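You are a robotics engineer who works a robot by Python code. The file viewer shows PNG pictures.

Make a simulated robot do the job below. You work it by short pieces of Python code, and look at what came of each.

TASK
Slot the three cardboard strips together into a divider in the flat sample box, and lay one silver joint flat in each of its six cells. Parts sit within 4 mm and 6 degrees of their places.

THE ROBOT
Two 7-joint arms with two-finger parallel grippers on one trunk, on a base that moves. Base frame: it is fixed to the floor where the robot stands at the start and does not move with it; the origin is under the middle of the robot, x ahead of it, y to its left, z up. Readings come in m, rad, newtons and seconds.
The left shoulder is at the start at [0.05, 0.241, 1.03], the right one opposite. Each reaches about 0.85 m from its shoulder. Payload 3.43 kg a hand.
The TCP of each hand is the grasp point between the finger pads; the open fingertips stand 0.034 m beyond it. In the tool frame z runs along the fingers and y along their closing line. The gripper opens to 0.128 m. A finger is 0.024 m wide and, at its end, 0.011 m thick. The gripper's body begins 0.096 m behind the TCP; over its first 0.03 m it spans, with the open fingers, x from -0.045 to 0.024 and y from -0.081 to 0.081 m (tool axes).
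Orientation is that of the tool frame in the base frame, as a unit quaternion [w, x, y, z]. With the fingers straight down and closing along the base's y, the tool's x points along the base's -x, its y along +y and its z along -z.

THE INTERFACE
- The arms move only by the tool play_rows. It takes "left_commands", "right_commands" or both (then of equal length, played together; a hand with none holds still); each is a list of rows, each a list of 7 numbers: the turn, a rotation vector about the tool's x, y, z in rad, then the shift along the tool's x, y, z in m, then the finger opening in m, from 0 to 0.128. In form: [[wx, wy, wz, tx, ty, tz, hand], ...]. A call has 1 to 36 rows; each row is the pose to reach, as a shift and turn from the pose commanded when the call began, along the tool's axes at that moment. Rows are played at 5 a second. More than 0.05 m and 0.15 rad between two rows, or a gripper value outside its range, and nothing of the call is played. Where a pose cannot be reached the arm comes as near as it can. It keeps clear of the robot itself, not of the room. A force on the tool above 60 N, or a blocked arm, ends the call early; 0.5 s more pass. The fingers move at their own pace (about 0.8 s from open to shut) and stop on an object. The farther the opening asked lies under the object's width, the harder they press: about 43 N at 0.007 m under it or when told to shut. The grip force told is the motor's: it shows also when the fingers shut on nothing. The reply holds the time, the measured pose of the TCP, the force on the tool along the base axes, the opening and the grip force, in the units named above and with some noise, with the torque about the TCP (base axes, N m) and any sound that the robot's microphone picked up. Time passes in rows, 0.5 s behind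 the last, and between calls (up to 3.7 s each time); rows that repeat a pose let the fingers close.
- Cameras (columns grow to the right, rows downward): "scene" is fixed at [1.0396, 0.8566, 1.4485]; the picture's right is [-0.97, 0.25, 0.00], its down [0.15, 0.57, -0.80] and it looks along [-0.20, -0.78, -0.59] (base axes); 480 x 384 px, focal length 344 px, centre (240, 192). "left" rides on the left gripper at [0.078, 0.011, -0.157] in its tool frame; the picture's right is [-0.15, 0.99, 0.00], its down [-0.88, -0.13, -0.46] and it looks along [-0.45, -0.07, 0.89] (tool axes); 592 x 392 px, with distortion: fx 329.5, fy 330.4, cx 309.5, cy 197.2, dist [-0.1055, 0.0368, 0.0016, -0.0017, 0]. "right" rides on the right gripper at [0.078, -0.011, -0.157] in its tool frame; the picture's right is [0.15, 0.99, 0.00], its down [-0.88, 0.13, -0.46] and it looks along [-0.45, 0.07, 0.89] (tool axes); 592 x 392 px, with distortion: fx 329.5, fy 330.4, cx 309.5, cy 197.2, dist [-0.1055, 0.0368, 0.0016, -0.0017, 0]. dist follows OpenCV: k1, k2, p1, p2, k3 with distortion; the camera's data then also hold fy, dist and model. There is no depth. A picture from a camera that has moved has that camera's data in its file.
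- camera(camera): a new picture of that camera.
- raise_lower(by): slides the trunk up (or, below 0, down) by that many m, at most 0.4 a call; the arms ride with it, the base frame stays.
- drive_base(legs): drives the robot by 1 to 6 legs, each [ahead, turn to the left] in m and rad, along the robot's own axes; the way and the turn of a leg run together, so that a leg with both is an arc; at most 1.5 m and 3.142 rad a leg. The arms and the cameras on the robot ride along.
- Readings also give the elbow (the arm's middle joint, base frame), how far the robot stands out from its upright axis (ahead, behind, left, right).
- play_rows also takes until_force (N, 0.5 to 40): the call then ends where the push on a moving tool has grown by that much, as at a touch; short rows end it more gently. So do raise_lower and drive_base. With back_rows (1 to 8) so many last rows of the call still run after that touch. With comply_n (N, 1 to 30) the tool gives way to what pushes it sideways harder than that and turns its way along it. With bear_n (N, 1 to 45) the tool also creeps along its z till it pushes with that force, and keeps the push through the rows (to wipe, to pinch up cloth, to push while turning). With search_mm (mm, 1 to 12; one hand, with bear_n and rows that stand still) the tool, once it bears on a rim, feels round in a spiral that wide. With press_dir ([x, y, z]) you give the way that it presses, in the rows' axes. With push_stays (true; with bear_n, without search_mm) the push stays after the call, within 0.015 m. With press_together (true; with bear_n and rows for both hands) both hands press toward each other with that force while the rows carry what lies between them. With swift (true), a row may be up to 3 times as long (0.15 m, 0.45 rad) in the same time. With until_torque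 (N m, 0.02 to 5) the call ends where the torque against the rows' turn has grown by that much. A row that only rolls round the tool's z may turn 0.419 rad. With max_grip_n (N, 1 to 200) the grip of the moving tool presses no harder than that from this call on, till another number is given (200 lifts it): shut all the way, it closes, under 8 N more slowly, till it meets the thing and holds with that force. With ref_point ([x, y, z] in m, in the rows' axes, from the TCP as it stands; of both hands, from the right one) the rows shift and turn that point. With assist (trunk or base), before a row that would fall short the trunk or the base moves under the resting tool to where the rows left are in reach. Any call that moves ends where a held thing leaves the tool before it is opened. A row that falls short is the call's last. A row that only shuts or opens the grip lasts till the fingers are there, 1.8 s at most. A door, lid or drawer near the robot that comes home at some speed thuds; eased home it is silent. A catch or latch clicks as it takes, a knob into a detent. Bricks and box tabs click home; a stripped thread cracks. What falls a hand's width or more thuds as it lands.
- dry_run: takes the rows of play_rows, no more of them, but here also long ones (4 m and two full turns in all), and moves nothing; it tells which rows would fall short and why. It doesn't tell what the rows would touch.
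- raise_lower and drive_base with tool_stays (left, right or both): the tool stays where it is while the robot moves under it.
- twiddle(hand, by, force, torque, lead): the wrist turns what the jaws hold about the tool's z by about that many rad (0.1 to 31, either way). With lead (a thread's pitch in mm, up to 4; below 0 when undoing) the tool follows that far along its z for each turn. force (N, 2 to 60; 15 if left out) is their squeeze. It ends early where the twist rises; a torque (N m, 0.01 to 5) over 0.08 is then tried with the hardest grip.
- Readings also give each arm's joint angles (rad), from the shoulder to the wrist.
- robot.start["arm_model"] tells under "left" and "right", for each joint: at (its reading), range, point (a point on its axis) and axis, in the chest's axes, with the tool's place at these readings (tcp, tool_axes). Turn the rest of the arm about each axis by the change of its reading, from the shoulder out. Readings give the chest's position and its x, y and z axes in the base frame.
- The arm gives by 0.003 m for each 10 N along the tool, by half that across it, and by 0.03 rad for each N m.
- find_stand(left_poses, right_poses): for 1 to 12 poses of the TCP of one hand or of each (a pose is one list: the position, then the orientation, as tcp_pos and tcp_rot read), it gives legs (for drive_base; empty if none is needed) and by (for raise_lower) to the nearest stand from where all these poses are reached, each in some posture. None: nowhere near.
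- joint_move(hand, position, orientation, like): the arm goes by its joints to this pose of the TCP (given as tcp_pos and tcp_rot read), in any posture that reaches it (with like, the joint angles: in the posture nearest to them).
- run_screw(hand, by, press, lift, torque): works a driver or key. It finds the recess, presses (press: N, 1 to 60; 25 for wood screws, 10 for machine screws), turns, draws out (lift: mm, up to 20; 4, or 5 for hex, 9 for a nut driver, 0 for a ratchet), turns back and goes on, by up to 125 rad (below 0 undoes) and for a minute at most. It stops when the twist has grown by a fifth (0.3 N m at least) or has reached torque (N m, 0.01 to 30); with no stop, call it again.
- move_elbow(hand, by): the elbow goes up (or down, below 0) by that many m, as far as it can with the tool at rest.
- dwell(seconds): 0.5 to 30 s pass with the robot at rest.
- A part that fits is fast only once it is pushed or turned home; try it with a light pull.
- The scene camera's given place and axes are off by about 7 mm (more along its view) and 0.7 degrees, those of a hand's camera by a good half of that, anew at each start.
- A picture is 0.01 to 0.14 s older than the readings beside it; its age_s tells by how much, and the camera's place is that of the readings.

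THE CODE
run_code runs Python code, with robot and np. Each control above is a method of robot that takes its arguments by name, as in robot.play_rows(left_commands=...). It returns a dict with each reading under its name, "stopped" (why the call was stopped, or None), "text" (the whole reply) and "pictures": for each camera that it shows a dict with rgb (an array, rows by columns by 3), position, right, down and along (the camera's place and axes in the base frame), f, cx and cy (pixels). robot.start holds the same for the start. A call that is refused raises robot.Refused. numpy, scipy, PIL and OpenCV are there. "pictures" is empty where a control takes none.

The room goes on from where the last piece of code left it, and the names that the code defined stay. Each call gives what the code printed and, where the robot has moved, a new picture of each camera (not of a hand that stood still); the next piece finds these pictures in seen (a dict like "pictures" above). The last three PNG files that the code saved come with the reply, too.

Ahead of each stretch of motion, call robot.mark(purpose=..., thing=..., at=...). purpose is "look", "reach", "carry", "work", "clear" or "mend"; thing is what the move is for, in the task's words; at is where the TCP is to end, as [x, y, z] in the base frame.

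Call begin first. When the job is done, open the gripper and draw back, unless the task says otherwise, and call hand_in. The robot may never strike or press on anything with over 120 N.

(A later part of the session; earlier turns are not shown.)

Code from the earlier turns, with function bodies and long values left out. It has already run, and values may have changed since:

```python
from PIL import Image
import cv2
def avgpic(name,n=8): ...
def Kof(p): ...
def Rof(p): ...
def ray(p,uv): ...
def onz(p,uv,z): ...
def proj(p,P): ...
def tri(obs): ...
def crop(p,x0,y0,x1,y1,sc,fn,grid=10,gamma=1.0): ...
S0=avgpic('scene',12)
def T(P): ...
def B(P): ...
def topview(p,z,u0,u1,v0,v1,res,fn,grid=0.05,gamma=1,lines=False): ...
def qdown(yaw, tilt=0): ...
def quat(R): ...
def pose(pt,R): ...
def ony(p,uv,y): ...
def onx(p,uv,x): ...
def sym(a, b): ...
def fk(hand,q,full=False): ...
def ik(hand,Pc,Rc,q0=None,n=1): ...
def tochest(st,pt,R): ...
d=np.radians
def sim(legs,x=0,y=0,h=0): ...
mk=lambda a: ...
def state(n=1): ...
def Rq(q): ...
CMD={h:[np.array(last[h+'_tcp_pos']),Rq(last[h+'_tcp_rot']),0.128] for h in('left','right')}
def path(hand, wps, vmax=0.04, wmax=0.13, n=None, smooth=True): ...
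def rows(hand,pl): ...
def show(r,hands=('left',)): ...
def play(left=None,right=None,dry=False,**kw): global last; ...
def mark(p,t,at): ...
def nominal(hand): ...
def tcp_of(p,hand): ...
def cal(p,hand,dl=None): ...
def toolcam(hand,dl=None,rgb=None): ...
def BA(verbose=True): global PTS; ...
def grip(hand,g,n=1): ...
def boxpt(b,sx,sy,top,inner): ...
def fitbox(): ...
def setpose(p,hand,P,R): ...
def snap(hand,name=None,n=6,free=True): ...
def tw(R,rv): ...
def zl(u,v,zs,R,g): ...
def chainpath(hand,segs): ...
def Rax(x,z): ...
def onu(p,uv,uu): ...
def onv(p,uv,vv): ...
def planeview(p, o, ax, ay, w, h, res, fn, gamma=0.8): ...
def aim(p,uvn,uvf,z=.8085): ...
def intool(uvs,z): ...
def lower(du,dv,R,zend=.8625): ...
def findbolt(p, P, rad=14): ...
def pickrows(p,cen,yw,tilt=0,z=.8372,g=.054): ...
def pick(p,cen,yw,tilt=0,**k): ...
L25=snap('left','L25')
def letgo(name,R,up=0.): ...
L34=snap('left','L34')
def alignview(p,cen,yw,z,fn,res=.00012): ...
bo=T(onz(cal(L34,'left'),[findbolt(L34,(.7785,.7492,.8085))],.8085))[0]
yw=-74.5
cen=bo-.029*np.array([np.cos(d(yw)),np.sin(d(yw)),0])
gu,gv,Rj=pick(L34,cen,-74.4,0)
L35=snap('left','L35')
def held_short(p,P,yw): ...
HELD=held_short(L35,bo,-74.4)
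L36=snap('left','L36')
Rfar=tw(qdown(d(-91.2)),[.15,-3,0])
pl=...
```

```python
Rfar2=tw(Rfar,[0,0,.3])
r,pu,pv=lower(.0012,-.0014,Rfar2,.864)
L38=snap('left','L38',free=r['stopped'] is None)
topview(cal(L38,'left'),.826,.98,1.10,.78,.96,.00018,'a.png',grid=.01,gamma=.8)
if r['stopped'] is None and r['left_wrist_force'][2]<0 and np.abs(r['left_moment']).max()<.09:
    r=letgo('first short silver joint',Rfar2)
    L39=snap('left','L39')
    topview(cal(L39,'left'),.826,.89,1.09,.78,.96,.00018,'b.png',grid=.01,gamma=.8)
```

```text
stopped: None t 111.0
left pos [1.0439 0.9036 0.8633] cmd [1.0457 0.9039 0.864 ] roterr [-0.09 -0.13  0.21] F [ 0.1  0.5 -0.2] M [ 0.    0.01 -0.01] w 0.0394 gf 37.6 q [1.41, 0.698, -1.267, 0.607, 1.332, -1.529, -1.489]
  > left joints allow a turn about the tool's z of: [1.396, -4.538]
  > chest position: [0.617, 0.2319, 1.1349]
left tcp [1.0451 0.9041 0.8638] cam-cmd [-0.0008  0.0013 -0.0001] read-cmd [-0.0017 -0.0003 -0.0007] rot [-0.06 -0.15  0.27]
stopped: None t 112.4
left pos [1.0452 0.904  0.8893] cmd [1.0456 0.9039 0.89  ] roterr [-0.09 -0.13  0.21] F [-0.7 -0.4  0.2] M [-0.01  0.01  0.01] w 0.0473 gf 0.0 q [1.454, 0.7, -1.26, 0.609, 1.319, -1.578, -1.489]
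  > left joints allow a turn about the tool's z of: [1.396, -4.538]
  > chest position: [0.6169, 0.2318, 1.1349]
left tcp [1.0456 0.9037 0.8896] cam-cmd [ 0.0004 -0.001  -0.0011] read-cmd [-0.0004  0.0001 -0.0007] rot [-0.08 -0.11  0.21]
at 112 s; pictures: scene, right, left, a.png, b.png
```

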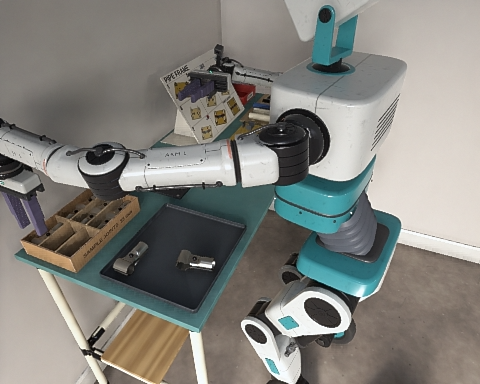

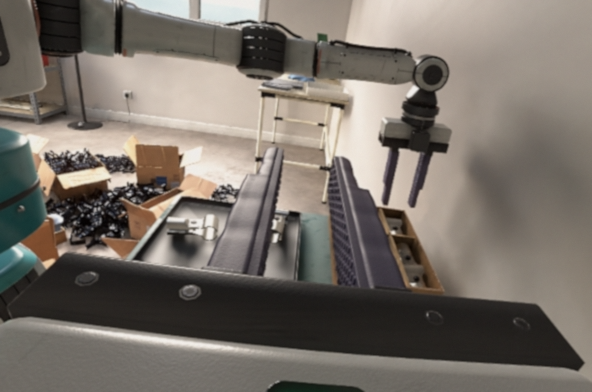

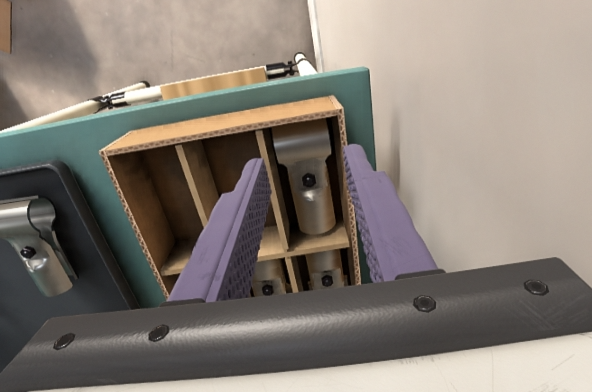

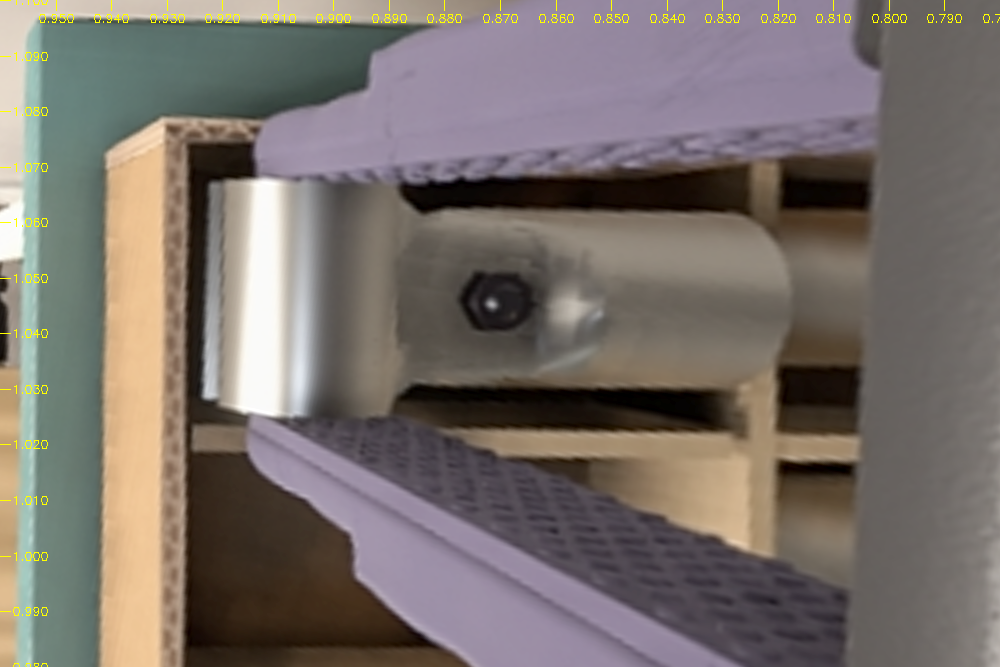

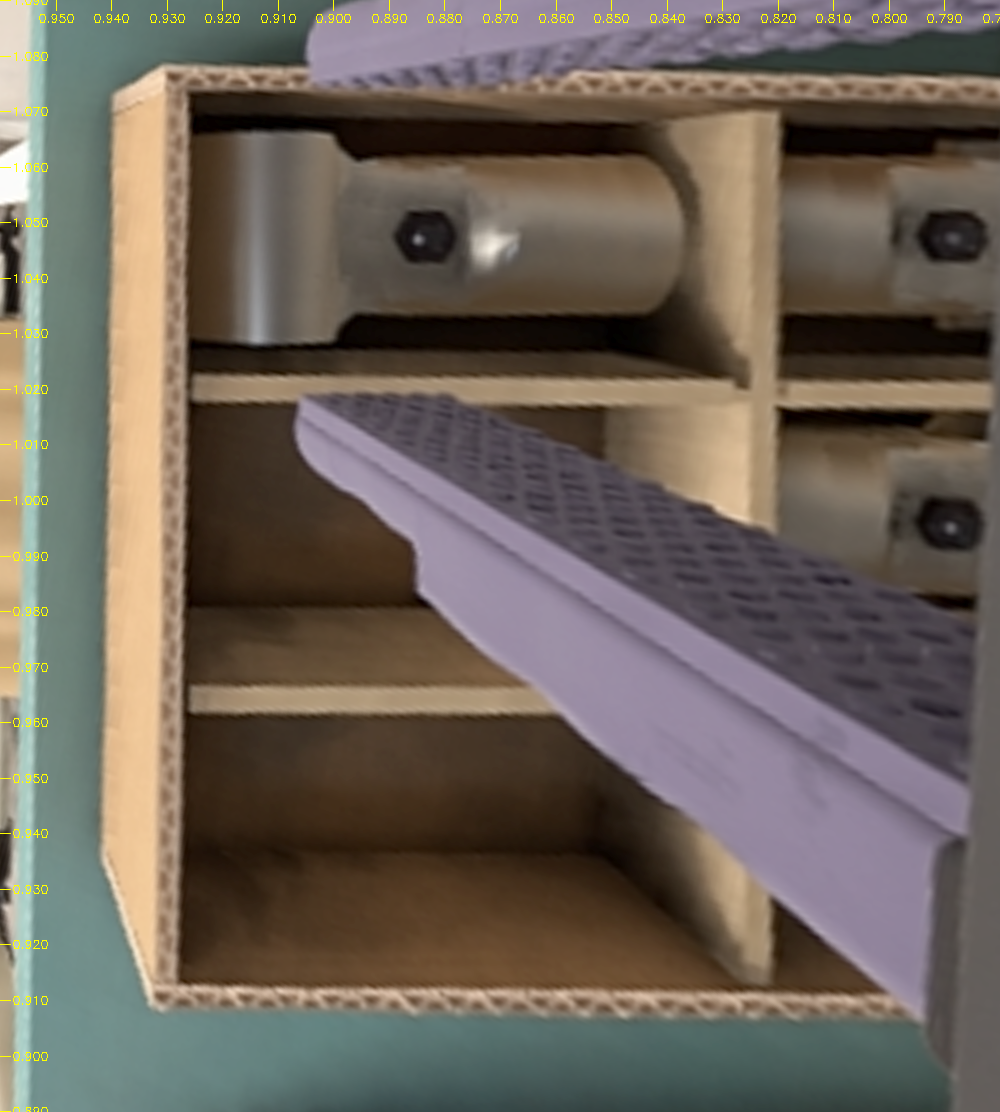

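```python
Rj=qdown(d(-92.3))
mark('reach','second short silver joint',(.7965,.8855,.837))
pl=path('left',[((.83,.888,.885),Rj,.058),((.7965,.8855,.862),Rj,.058)],vmax=.042)
assert 'every row' in play(left=pl,dry=True)['text']
r=play(left=pl)
L40=snap('left','L40')
bo=T(onz(cal(L40,'left'),[findbolt(L40,(.795,.8565,.8085))],.8085))[0];yw=-92
cen=bo-.029*np.array([np.cos(d(yw)),np.sin(d(yw)),0]);print(bo,cen)
alignview(L40,cen,yw,.8085,'a.png')
```

```text
8 rows; every row is in reach
stopped: None t 114.5
left pos [0.7955 0.8858 0.8619] cmd [0.7965 0.8855 0.862 ] roterr [-0.1   0.05  0.43] F [ 0.4 -0.5  0.4] M [-0.   -0.03 -0.03] w 0.0574 gf 0.0 q [1.173, 1.475, -1.272, 2.009, 1.496, -1.496, -0.867]
  > left joints allow a turn about the tool's z of: [2.094, -3.84]
  > chest position: [0.617, 0.2318, 1.1351]
left tcp [0.7959 0.8854 0.862 ] cam-cmd [-0.0016 -0.0005  0.    ] read-cmd [-0.0009  0.0003 -0.0001] rot [-0.14  0.04  0.43]
[0.7964 0.8556 0.8085] [0.7975 0.8846 0.8085]
at 114 s; pictures: scene, left, a.png
```

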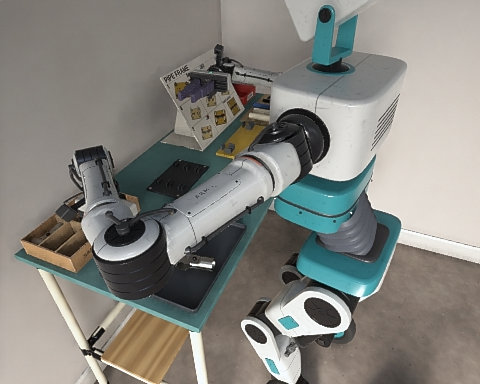

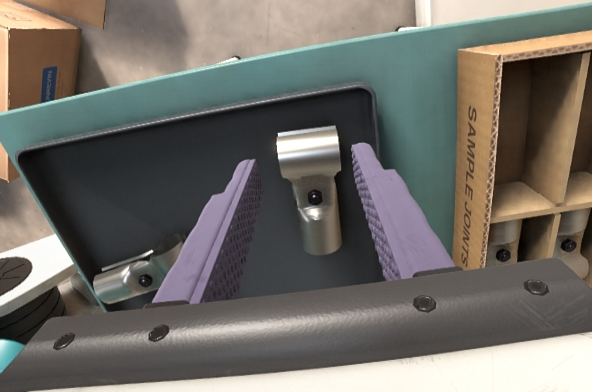

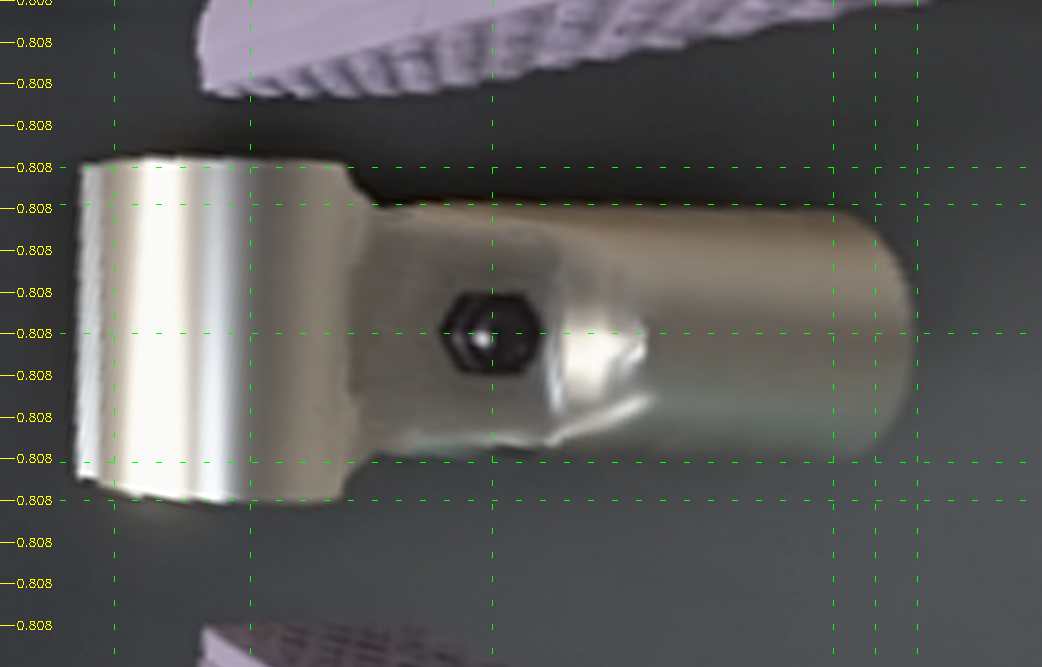

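```python
yw=-93.1;cen=bo-.029*np.array([np.cos(d(yw)),np.sin(d(yw)),0])
gu,gv,Rj=pick(L40,cen,yw,0)
L41=snap('left','L41');HELD=held_short(L41,bo,yw)
Rmid=tw(qdown(d(-91.1)),[.1,.15,0])
mark('carry','second short silver joint',(.9928,.9048,.863))
pl=chainpath('left',[[(B([gu+du,gv,z]),Rj,.03) for du,z in[(0,.843),(.002,.857),(.008,.875),(.02,.892)]],dict(w=[((.86,.892,.906),Rmid,.03),((.984,.904,.906),Rmid,.03),((.9928,.9048,.893),Rmid,.03)],vmax=.04)])
if 'every row' in play(left=pl,dry=True)['text']:
    r=play(left=pl)
    L42=snap('left','L42');print('joint centre',T(L42['P']+L42['R']@HELD))
    topview(cal(L42,'left'),.826,.90,1.09,.78,.96,.00017,'a.png',grid=.01,gamma=.8)
```

```text
4 rows; every row is in reach
stopped: None t 115.9
left pos [0.7977 0.8832 0.8366] cmd [0.7985 0.8846 0.8372] roterr [-0.1   0.05  0.38] F [-0.8  0.3 -0.2] M [-0.05  0.02  0.03] w 0.0391 gf 39.1 q [1.126, 1.45, -1.3, 1.983, 1.456, -1.435, -0.888]
  > left joints allow a turn about the tool's z of: [2.094, -3.84]
  > chest position: [0.617, 0.2318, 1.1351]
left tcp [0.7983 0.8842 0.837 ] cam-cmd [-0.0002 -0.0006 -0.0005] read-cmd [-0.0008 -0.0013 -0.0006] rot [-0.07  0.02  0.37]
bolt (np.float64(312.125), np.float64(214.625)) held centre [-0.0302 -0.0004  0.0418]
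10 rows; every row is in reach
stopped: None t 118.4
left pos [0.9915 0.9042 0.8927] cmd [0.9928 0.9048 0.893 ] roterr [-0.2  -0.1   0.15] F [ 0.4 -0.1 -1.5] M [ 0.02 -0.04  0.01] w 0.0391 gf 39.0 q [1.389, 0.902, -1.236, 1.002, 1.372, -1.67, -1.312]
  > left joints allow a turn about the tool's z of: [1.571, -4.363]
  > chest position: [0.6171, 0.2318, 1.135]
left tcp [0.9924 0.9049 0.8928] cam-cmd [-0.0004  0.001  -0.0008] read-cmd [-0.0013 -0.0006 -0.0003] rot [-0.13 -0.12  0.14]
joint centre [0.9915 0.8747 0.851 ]
at 118 s; pictures: scene, right, left, a.png
```

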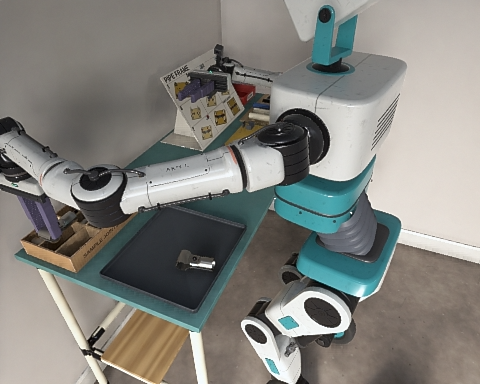

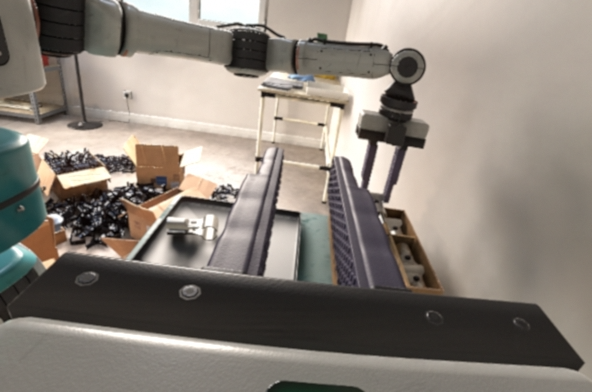

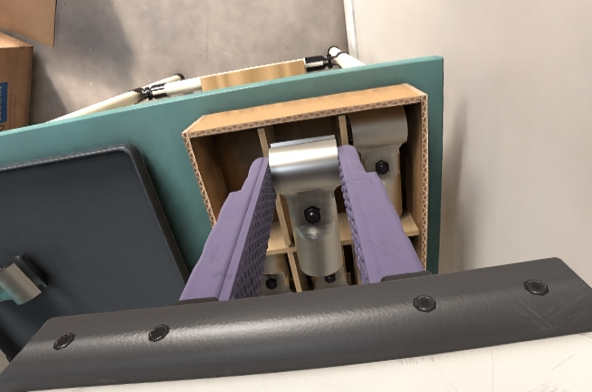

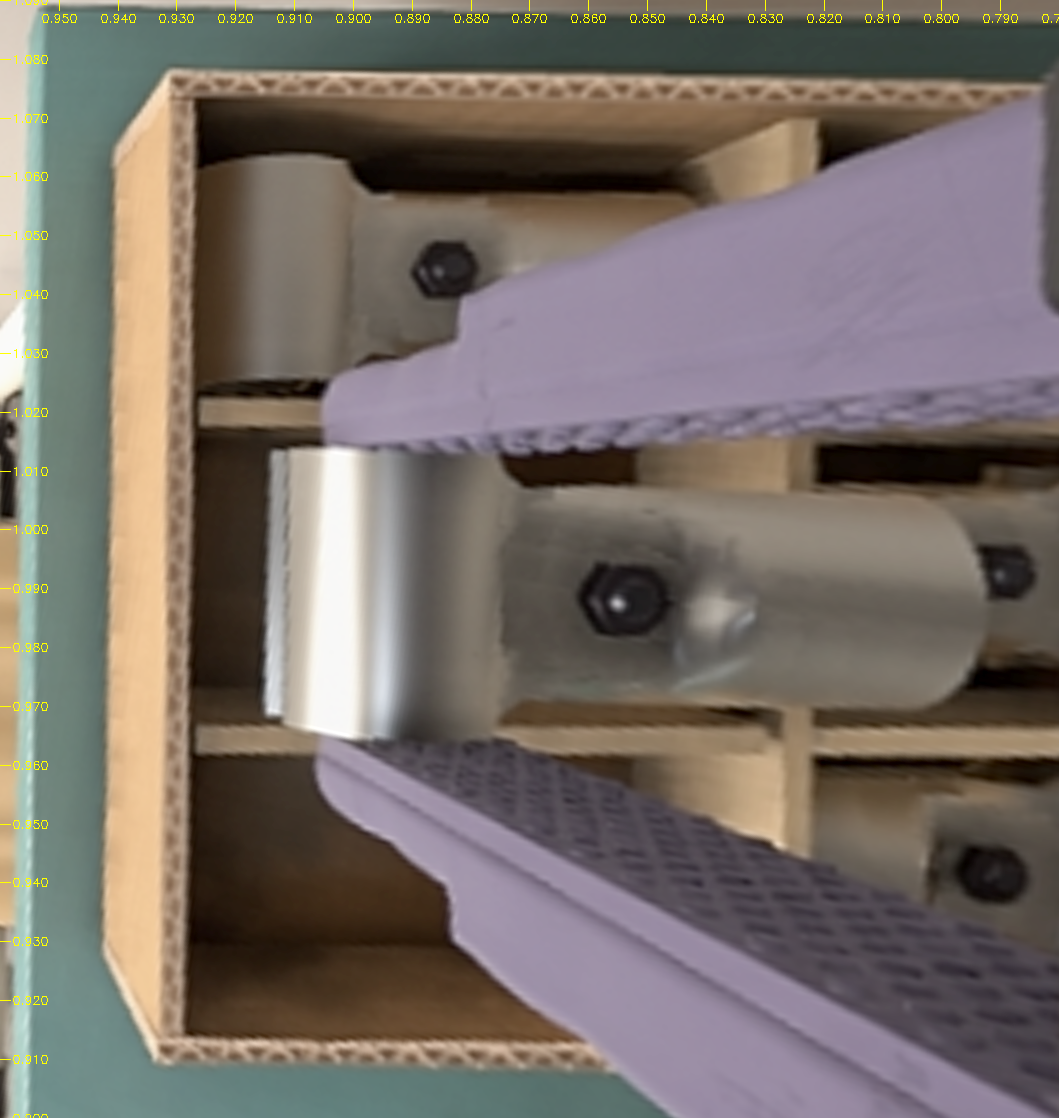

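```python
r,pu,pv=lower(.0004,.0016,Rmid,.863)
L43=snap('left','L43',free=r['stopped'] is None)
if r['stopped'] is None and r['left_wrist_force'][2]<0.2 and np.abs(r['left_moment']).max()<.09:
    r=letgo('second short silver joint',Rmid)
    L44=snap('left','L44')
    topview(cal(L44,'left'),.826,.89,1.09,.78,.96,.00018,'b.png',grid=.01,gamma=.8)
    bo=T(onz(cal(L25,'left'),[findbolt(L25,(.644,.807,.8085))],.8085))[0];yw=-170
    cen=bo-.029*np.array([np.cos(d(yw)),np.sin(d(yw)),0]);print(bo,cen)
    alignview(L25,cen,yw,.8085,'a.png')
    for t in(0,3,4):
        Rj=qdown(d(yw),d(t))
        pl=path('left',[((.72,.823,.885),Rj,.058),((cen[0]+.003,cen[1],.862),Rj,.058)],vmax=.043,wmax=.135)
        play(left=pl+zl(cen[0]+.0015,cen[1],[.85,.837],Rj,.058),dry=True)
```

```text
stopped: None t 120.3
left pos [0.9929 0.9064 0.8637] cmd [0.9932 0.9064 0.863 ] roterr [-0.3  -0.05  0.15] F [ 0.1 -0.6 -1. ] M [ 0.05  0.02 -0.02] w 0.0391 gf 38.8 q [1.333, 0.894, -1.234, 0.977, 1.365, -1.609, -1.326]
  > left joints allow a turn about the tool's z of: [1.571, -4.363]
  > chest position: [0.6171, 0.2318, 1.135]
left tcp [0.9934 0.9063 0.8629] cam-cmd [ 0.0013 -0.0003 -0.0011] read-cmd [-0.0003  0.      0.0007] rot [-0.17 -0.06  0.22]
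stopped: None t 121.8
left pos [0.9931 0.9074 0.8898] cmd [0.9932 0.9064 0.89  ] roterr [-0.15 -0.25  0.26] F [-0.4 -0.  -0.5] M [-0.03  0.    0.01] w 0.0473 gf 0.1 q [1.403, 0.902, -1.274, 0.986, 1.395, -1.649, -1.319]
  > left joints allow a turn about the tool's z of: [1.571, -4.363]
  > chest position: [0.617, 0.2319, 1.1352]
left tcp [0.9935 0.9065 0.8901] cam-cmd [ 0.0014 -0.0005  0.0006] read-cmd [-0.0001  0.001  -0.0002] rot [-0.09 -0.23  0.22]
[0.6453 0.8091 0.8085] [0.6739 0.8141 0.8085]
15 rows; every row is in reach
15 rows; every row is in reach
15 rows; every row is in reach
at 122 s; pictures: scene, right, left, b.png, a.png
```

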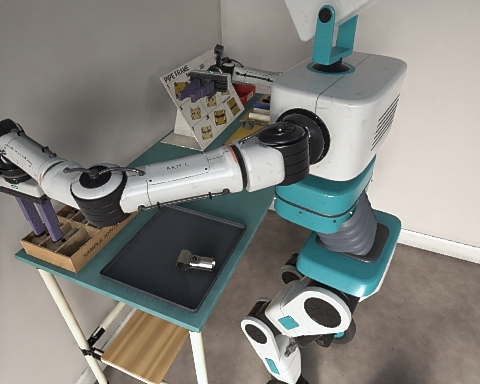

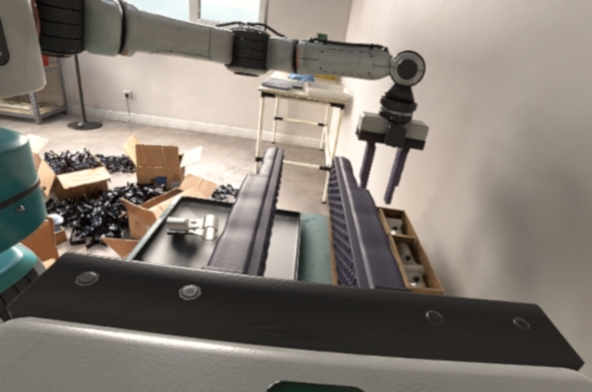

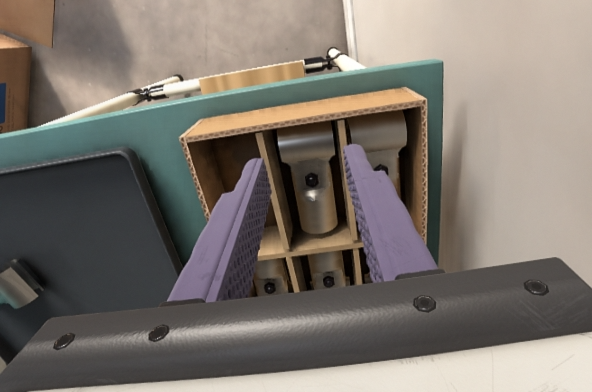

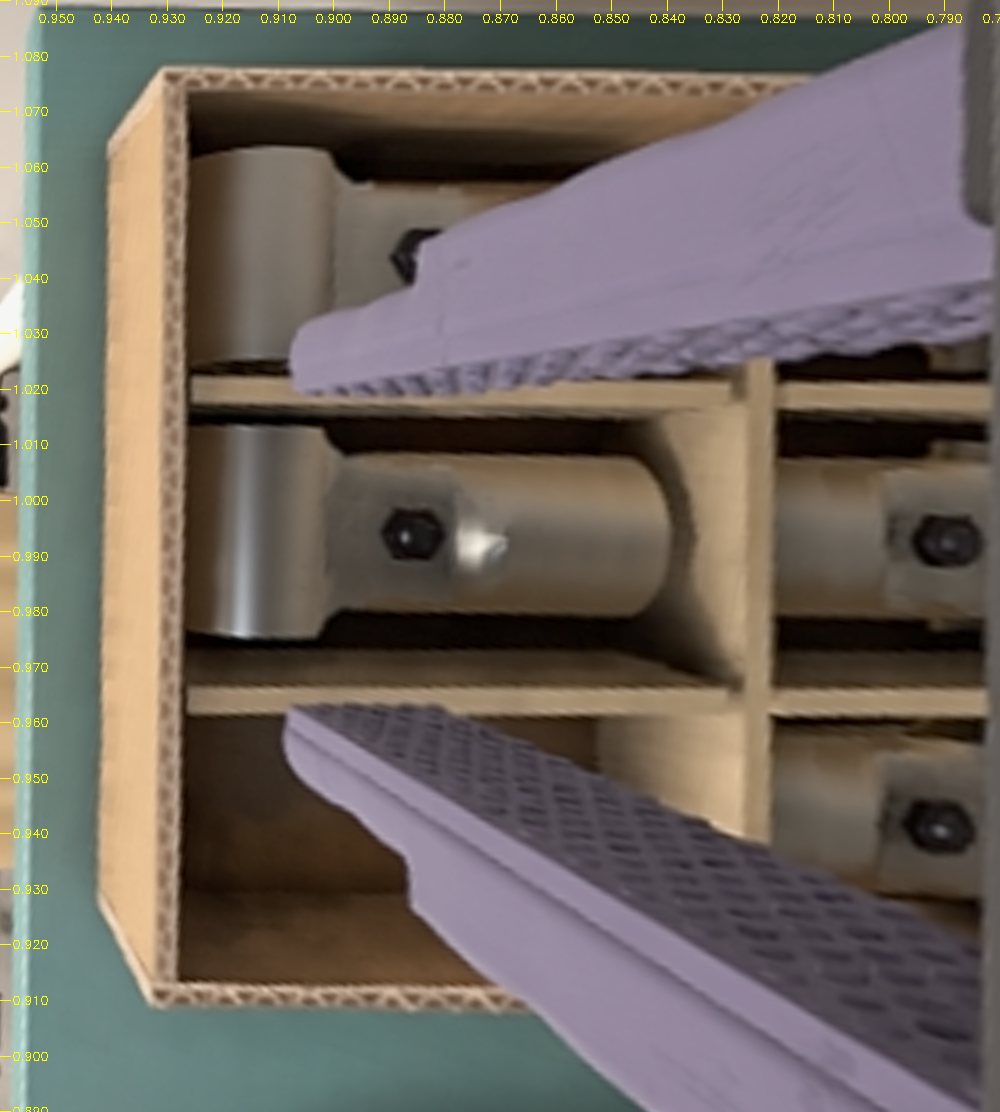

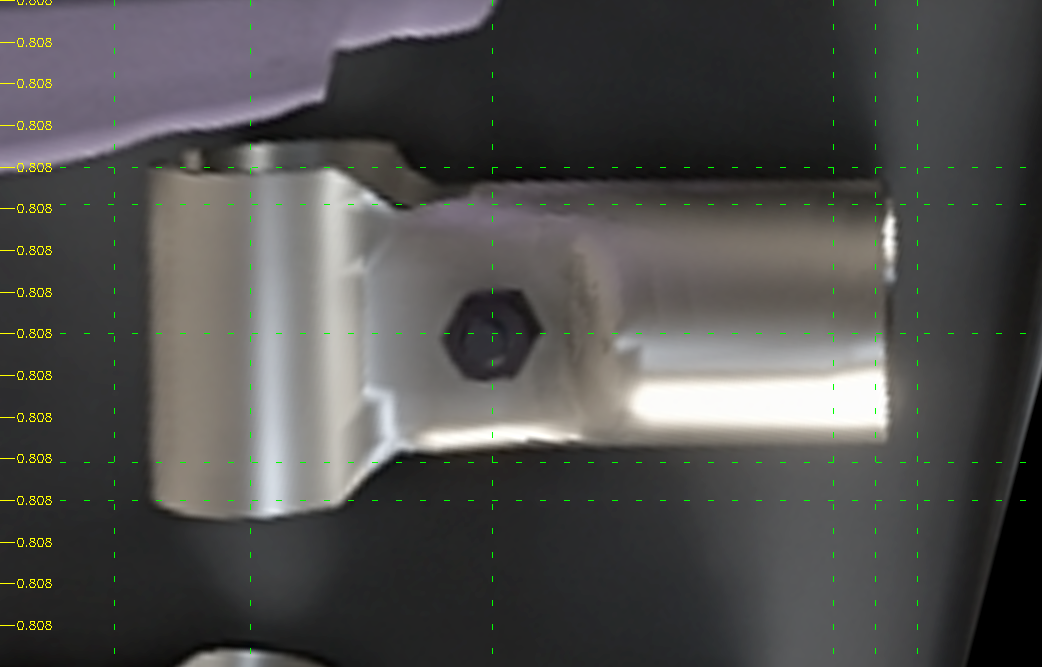

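```python
Rj=qdown(d(-169.5),d(3))
mark('reach','third short silver joint',(.675,.8145,.837))
pl=path('left',[((.72,.823,.885),Rj,.058),((.677,.8145,.862),Rj,.058)],vmax=.043,wmax=.135)
r=play(left=pl)
L45=snap('left','L45')
bo=T(onz(cal(L45,'left'),[findbolt(L45,(.645,.809,.8085))],.8085))[0];yw=-169.2
cen=bo-.029*np.array([np.cos(d(yw)),np.sin(d(yw)),0]);print(bo,cen)
alignview(L45,cen,yw,.8085,'a.png')
```

```text
stopped: None t 124.9
left pos [0.6782 0.8134 0.86  ] cmd [0.677  0.8145 0.862 ] roterr [-0.18 -0.14  0.33] F [-0.5 -0.8  0.5] M [ 0.01 -0.03 -0.01] w 0.0573 gf 0.0 q [1.098, 1.531, -1.264, 2.456, 1.482, -1.491, -1.826]
  > left joints allow a turn about the tool's z of: [1.047, -4.712]
  > chest position: [0.617, 0.2319, 1.1352]
left tcp [0.6775 0.8139 0.8609] cam-cmd [ 0.0012 -0.0017 -0.0031] read-cmd [ 0.0011 -0.0011 -0.0019] rot [-0.18 -0.2   0.3 ]
[0.6435 0.8087 0.8085] [0.672  0.8141 0.8085]
at 125 s; pictures: scene, left, a.png
```

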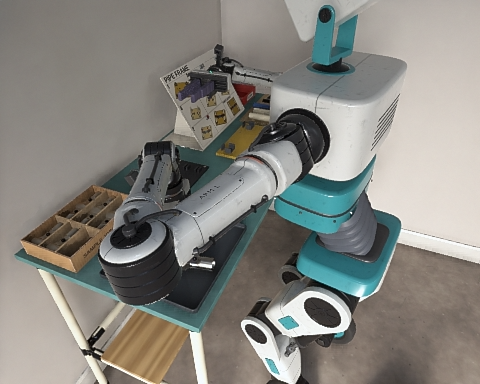

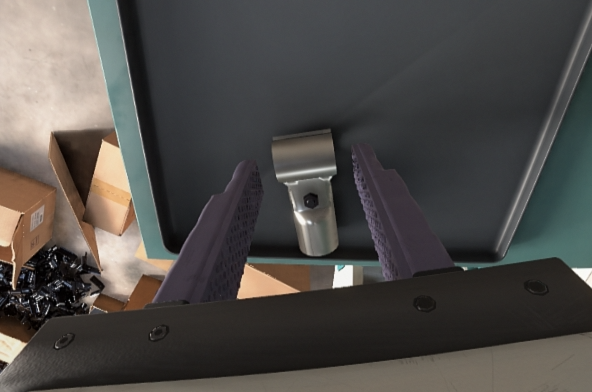

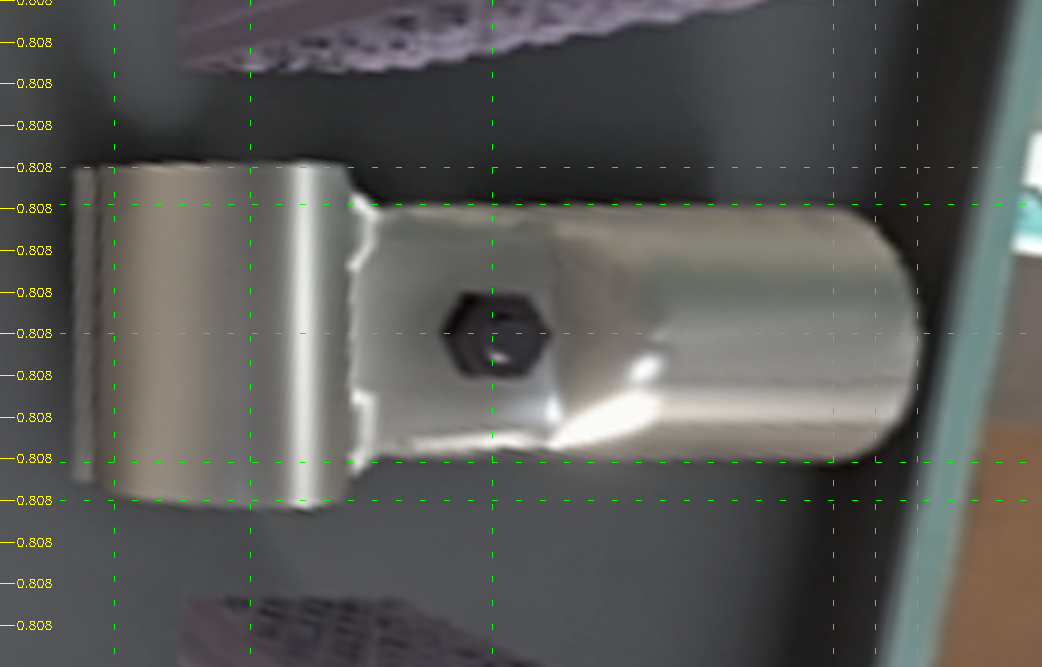

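```python
yw=-169.6;cen=bo-.029*np.array([np.cos(d(yw)),np.sin(d(yw)),0])
gu,gv,Rj=pick(L45,cen,yw,3)
L46=snap('left','L46');HELD=held_short(L46,bo,yw)
Rnear=tw(qdown(d(-91.1),d(3)),[.1,.15,0])
tgt=np.array([.9372,.877,0])-T(Rnear@HELD);print(tgt)
mark('carry','third short silver joint',(tgt[0],tgt[1],.865))
pl=chainpath('left',[[(B([gu+du,gv,z]),Rj,.03) for du,z in[(0,.843),(.003,.857),(.009,.875),(.02,.89)]],dict(w=[((.77,.845,.906),qdown(d(-142),d(3)),.03),((tgt[0]-.008,tgt[1]-.002,.906),Rnear,.03),((tgt[0],tgt[1],.893),Rnear,.03)],vmax=.04,wmax=.135)])
if 'every row' in play(left=pl,dry=True)['text']:
    r=play(left=pl)
    L47=snap('left','L47');print('joint centre',T(L47['P']+L47['R']@HELD))
    topview(cal(L47,'left'),.826,.89,1.09,.78,.96,.00017,'a.png',grid=.01,gamma=.8)
```

```text
4 rows; every row is in reach
stopped: None t 126.6
left pos [0.6716 0.8142 0.837 ] cmd [0.6731 0.8148 0.8372] roterr [-0.24 -0.04  0.01] F [-0.4 -0.2 -1. ] M [-0.    0.04  0.04] w 0.0392 gf 39.3 q [1.038, 1.527, -1.309, 2.45, 1.398, -1.428, -1.829]
  > left joints allow a turn about the tool's z of: [1.047, -4.712]
  > chest position: [0.617, 0.2319, 1.1352]
left tcp [0.6729 0.8144 0.8366] cam-cmd [ 0.0003 -0.0011 -0.0028] read-cmd [-0.0015 -0.0006 -0.0002] rot [-0.24 -0.04  0.11]
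bolt (np.float64(313.125), np.float64(213.375)) held centre [-0.0294  0.0002  0.043 ]
[0.9377 0.9085 0.0414]
16 rows; every row is in reach
stopped: None t 130.3
left pos [0.9372 0.9089 0.8938] cmd [0.9377 0.9085 0.893 ] roterr [-0.12 -0.08 -0.11] F [-0.8 -0.9 -1.5] M [ 0.07 -0.01  0.02] w 0.0392 gf 38.9 q [1.319, 1.11, -1.213, 1.318, 1.48, -1.651, -1.201]
  > left joints allow a turn about the tool's z of: [1.745, -4.189]
  > chest position: [0.6165, 0.2321, 1.1334]
left tcp [0.9377 0.9087 0.893 ] cam-cmd [ 0.0007  0.0005 -0.0008] read-cmd [-0.0005  0.0004  0.0008] rot [-0.08 -0.05 -0.02]
joint centre [0.9373 0.8771 0.8516]
at 130 s; pictures: scene, right, left, a.png
```

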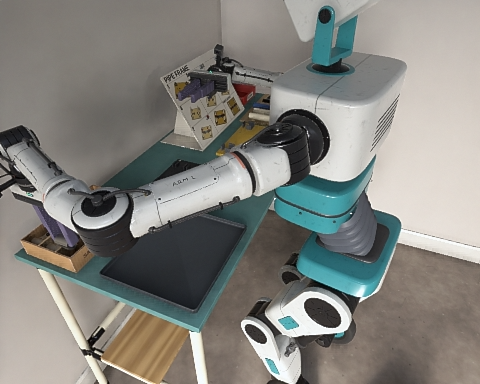

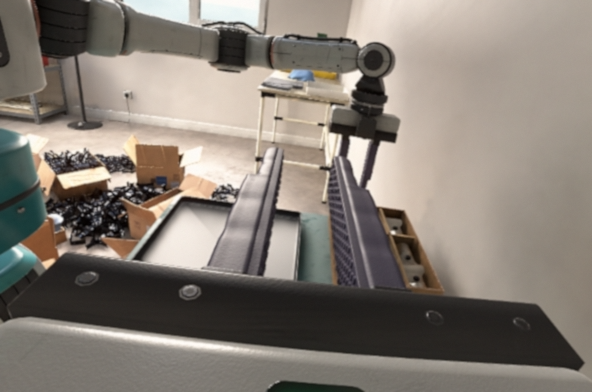

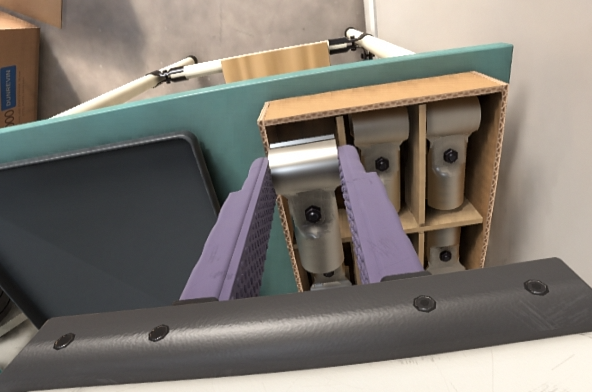

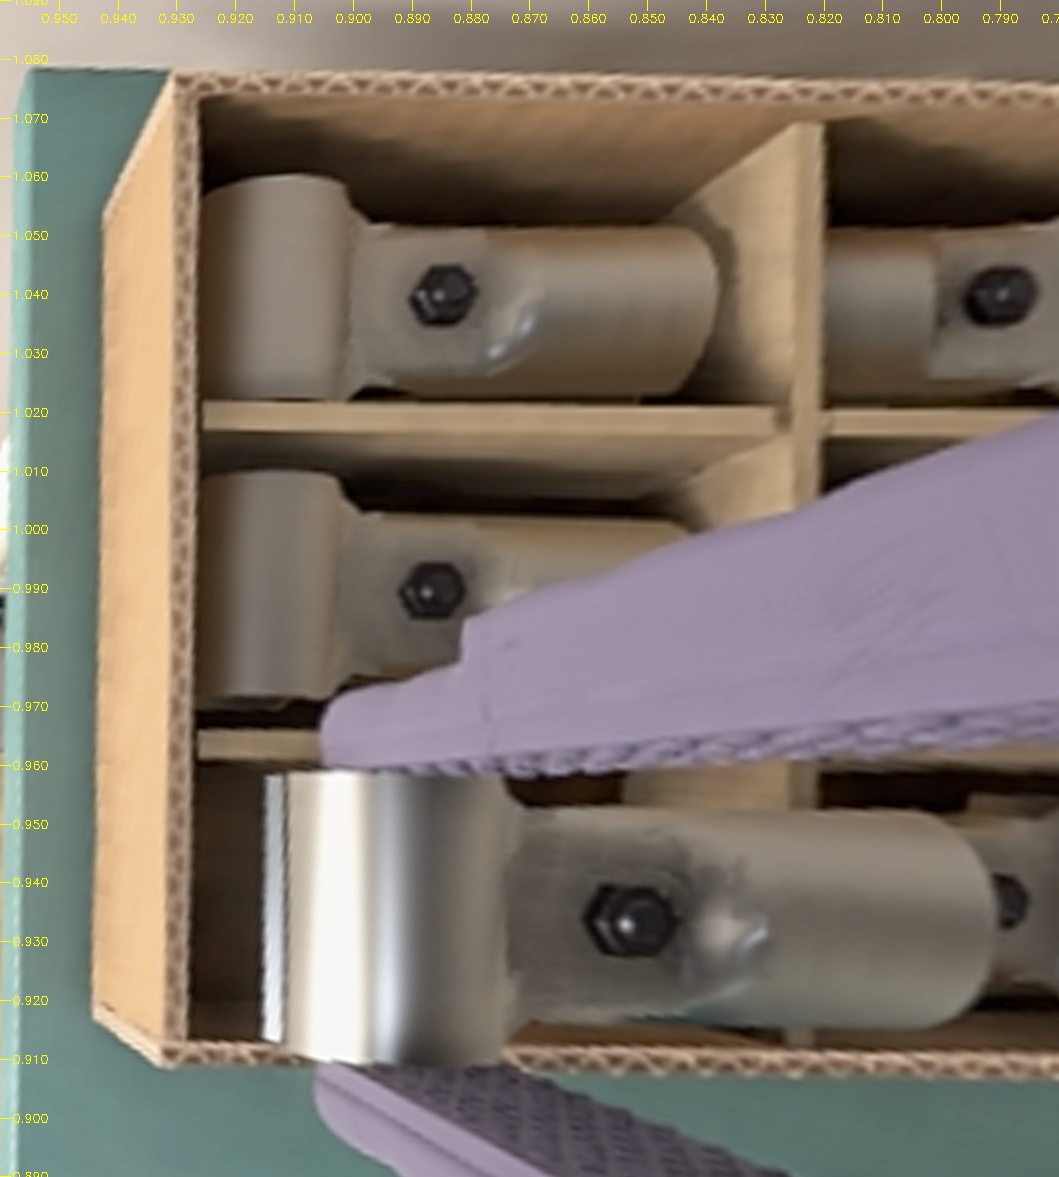

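```python
r,pu,pv=lower(-.0007,-.0004,Rnear,.8648)
L48=snap('left','L48',free=r['stopped'] is None)
if r['stopped'] is None and r['left_wrist_force'][2]<0.2 and np.abs(r['left_moment']).max()<.1:
    c=T(CMD['left'][0]);mark('clear','filled sample box',(.975,.87,1.02))
    pl=chainpath('left',[zl(c[0],c[1],[c[2]],Rnear,.047)+zl(c[0],c[1],[.877],Rnear,.047),dict(w=[((c[0]+.004,c[1]-.004,.905),Rnear,.06),((.975,.87,1.02),qdown(d(-91)),.128)],vmax=.035,smooth=False)])
    assert 'every row' in play(left=pl,dry=True)['text']
    r=play(left=pl)
    L49=snap('left','L49',n=10)
    topview(cal(L49,'left'),.826,.89,1.09,.65,.95,.00022,'a.png',grid=.01,gamma=.8)
    S49=avgpic('scene',8)
    Image.fromarray(np.hstack([crop(S0,0,40,330,340,2.2,'t.png',0),crop(S49,0,40,330,340,2.2,'t.png',0)])).save('t.png')
```

```text
stopped: None t 132.0
left pos [0.9361 0.9093 0.8652] cmd [0.937  0.9081 0.8648] roterr [-0.12 -0.08 -0.11] F [ 0.4  0.2 -1.9] M [0.07 0.   0.02] w 0.0392 gf 38.9 q [1.262, 1.114, -1.222, 1.318, 1.473, -1.588, -1.206]
  > left joints allow a turn about the tool's z of: [1.745, -4.189]
  > chest position: [0.6165, 0.232, 1.1334]
left tcp [0.9368 0.9088 0.8647] cam-cmd [ 0.0001  0.002  -0.0007] read-cmd [-0.0008  0.0011  0.0004] rot [-0.15 -0.05 -0.  ]
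7 rows; every row is in reach
stopped: None t 134.3
left pos [0.9731 0.8709 1.02  ] cmd [0.975 0.87  1.02 ] roterr [-0.56 -0.1   0.41] F [ 0.2  0.5 -0.2] M [-0.02  0.01 -0.02] w 0.1281 gf 0.0 q [1.618, 0.876, -1.208, 1.08, 1.41, -1.932, -1.194]
  > left joints allow a turn about the tool's z of: [1.745, -4.189]
  > chest position: [0.6155, 0.2319, 1.1346]
left tcp [0.9744 0.8704 1.0198] cam-cmd [-0.0009  0.0009 -0.0008] read-cmd [-0.0018  0.0009  0.    ] rot [-0.46 -0.09  0.43]
at 134 s; pictures: scene, right, left, a.png, t.png
```

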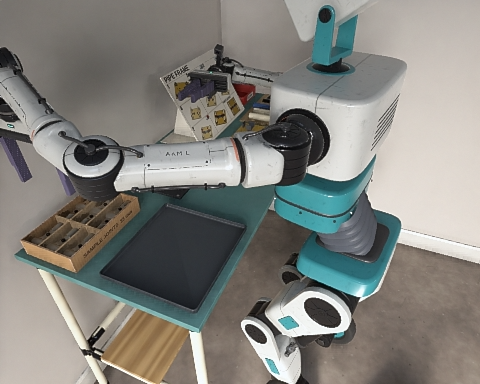

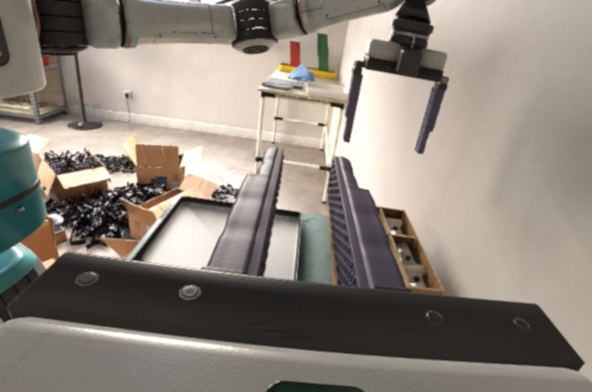

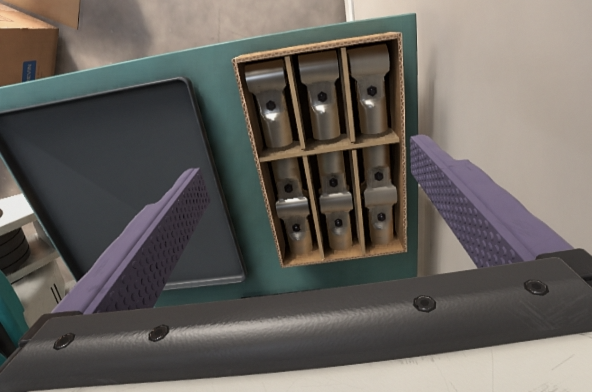

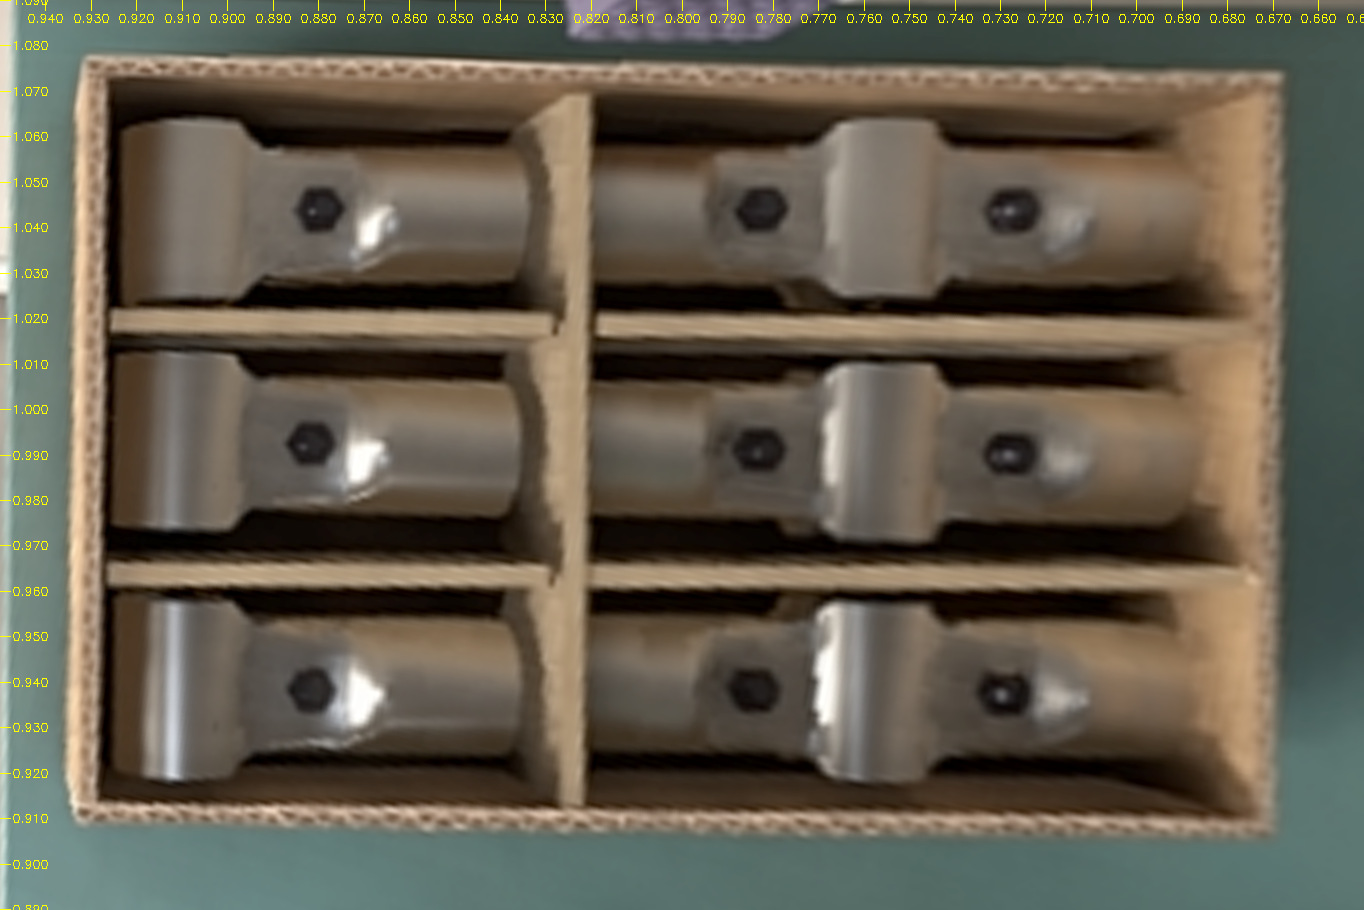

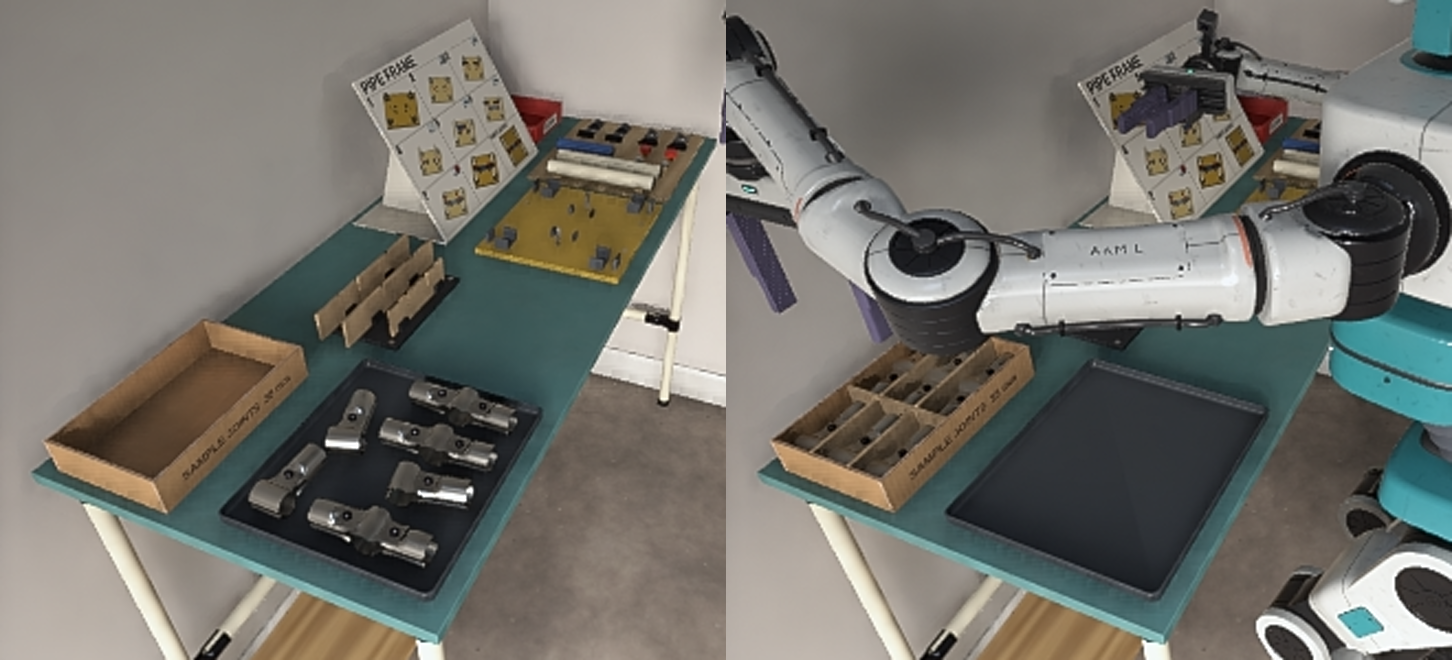

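Request:
hand_in()

```text
Handed in.
```

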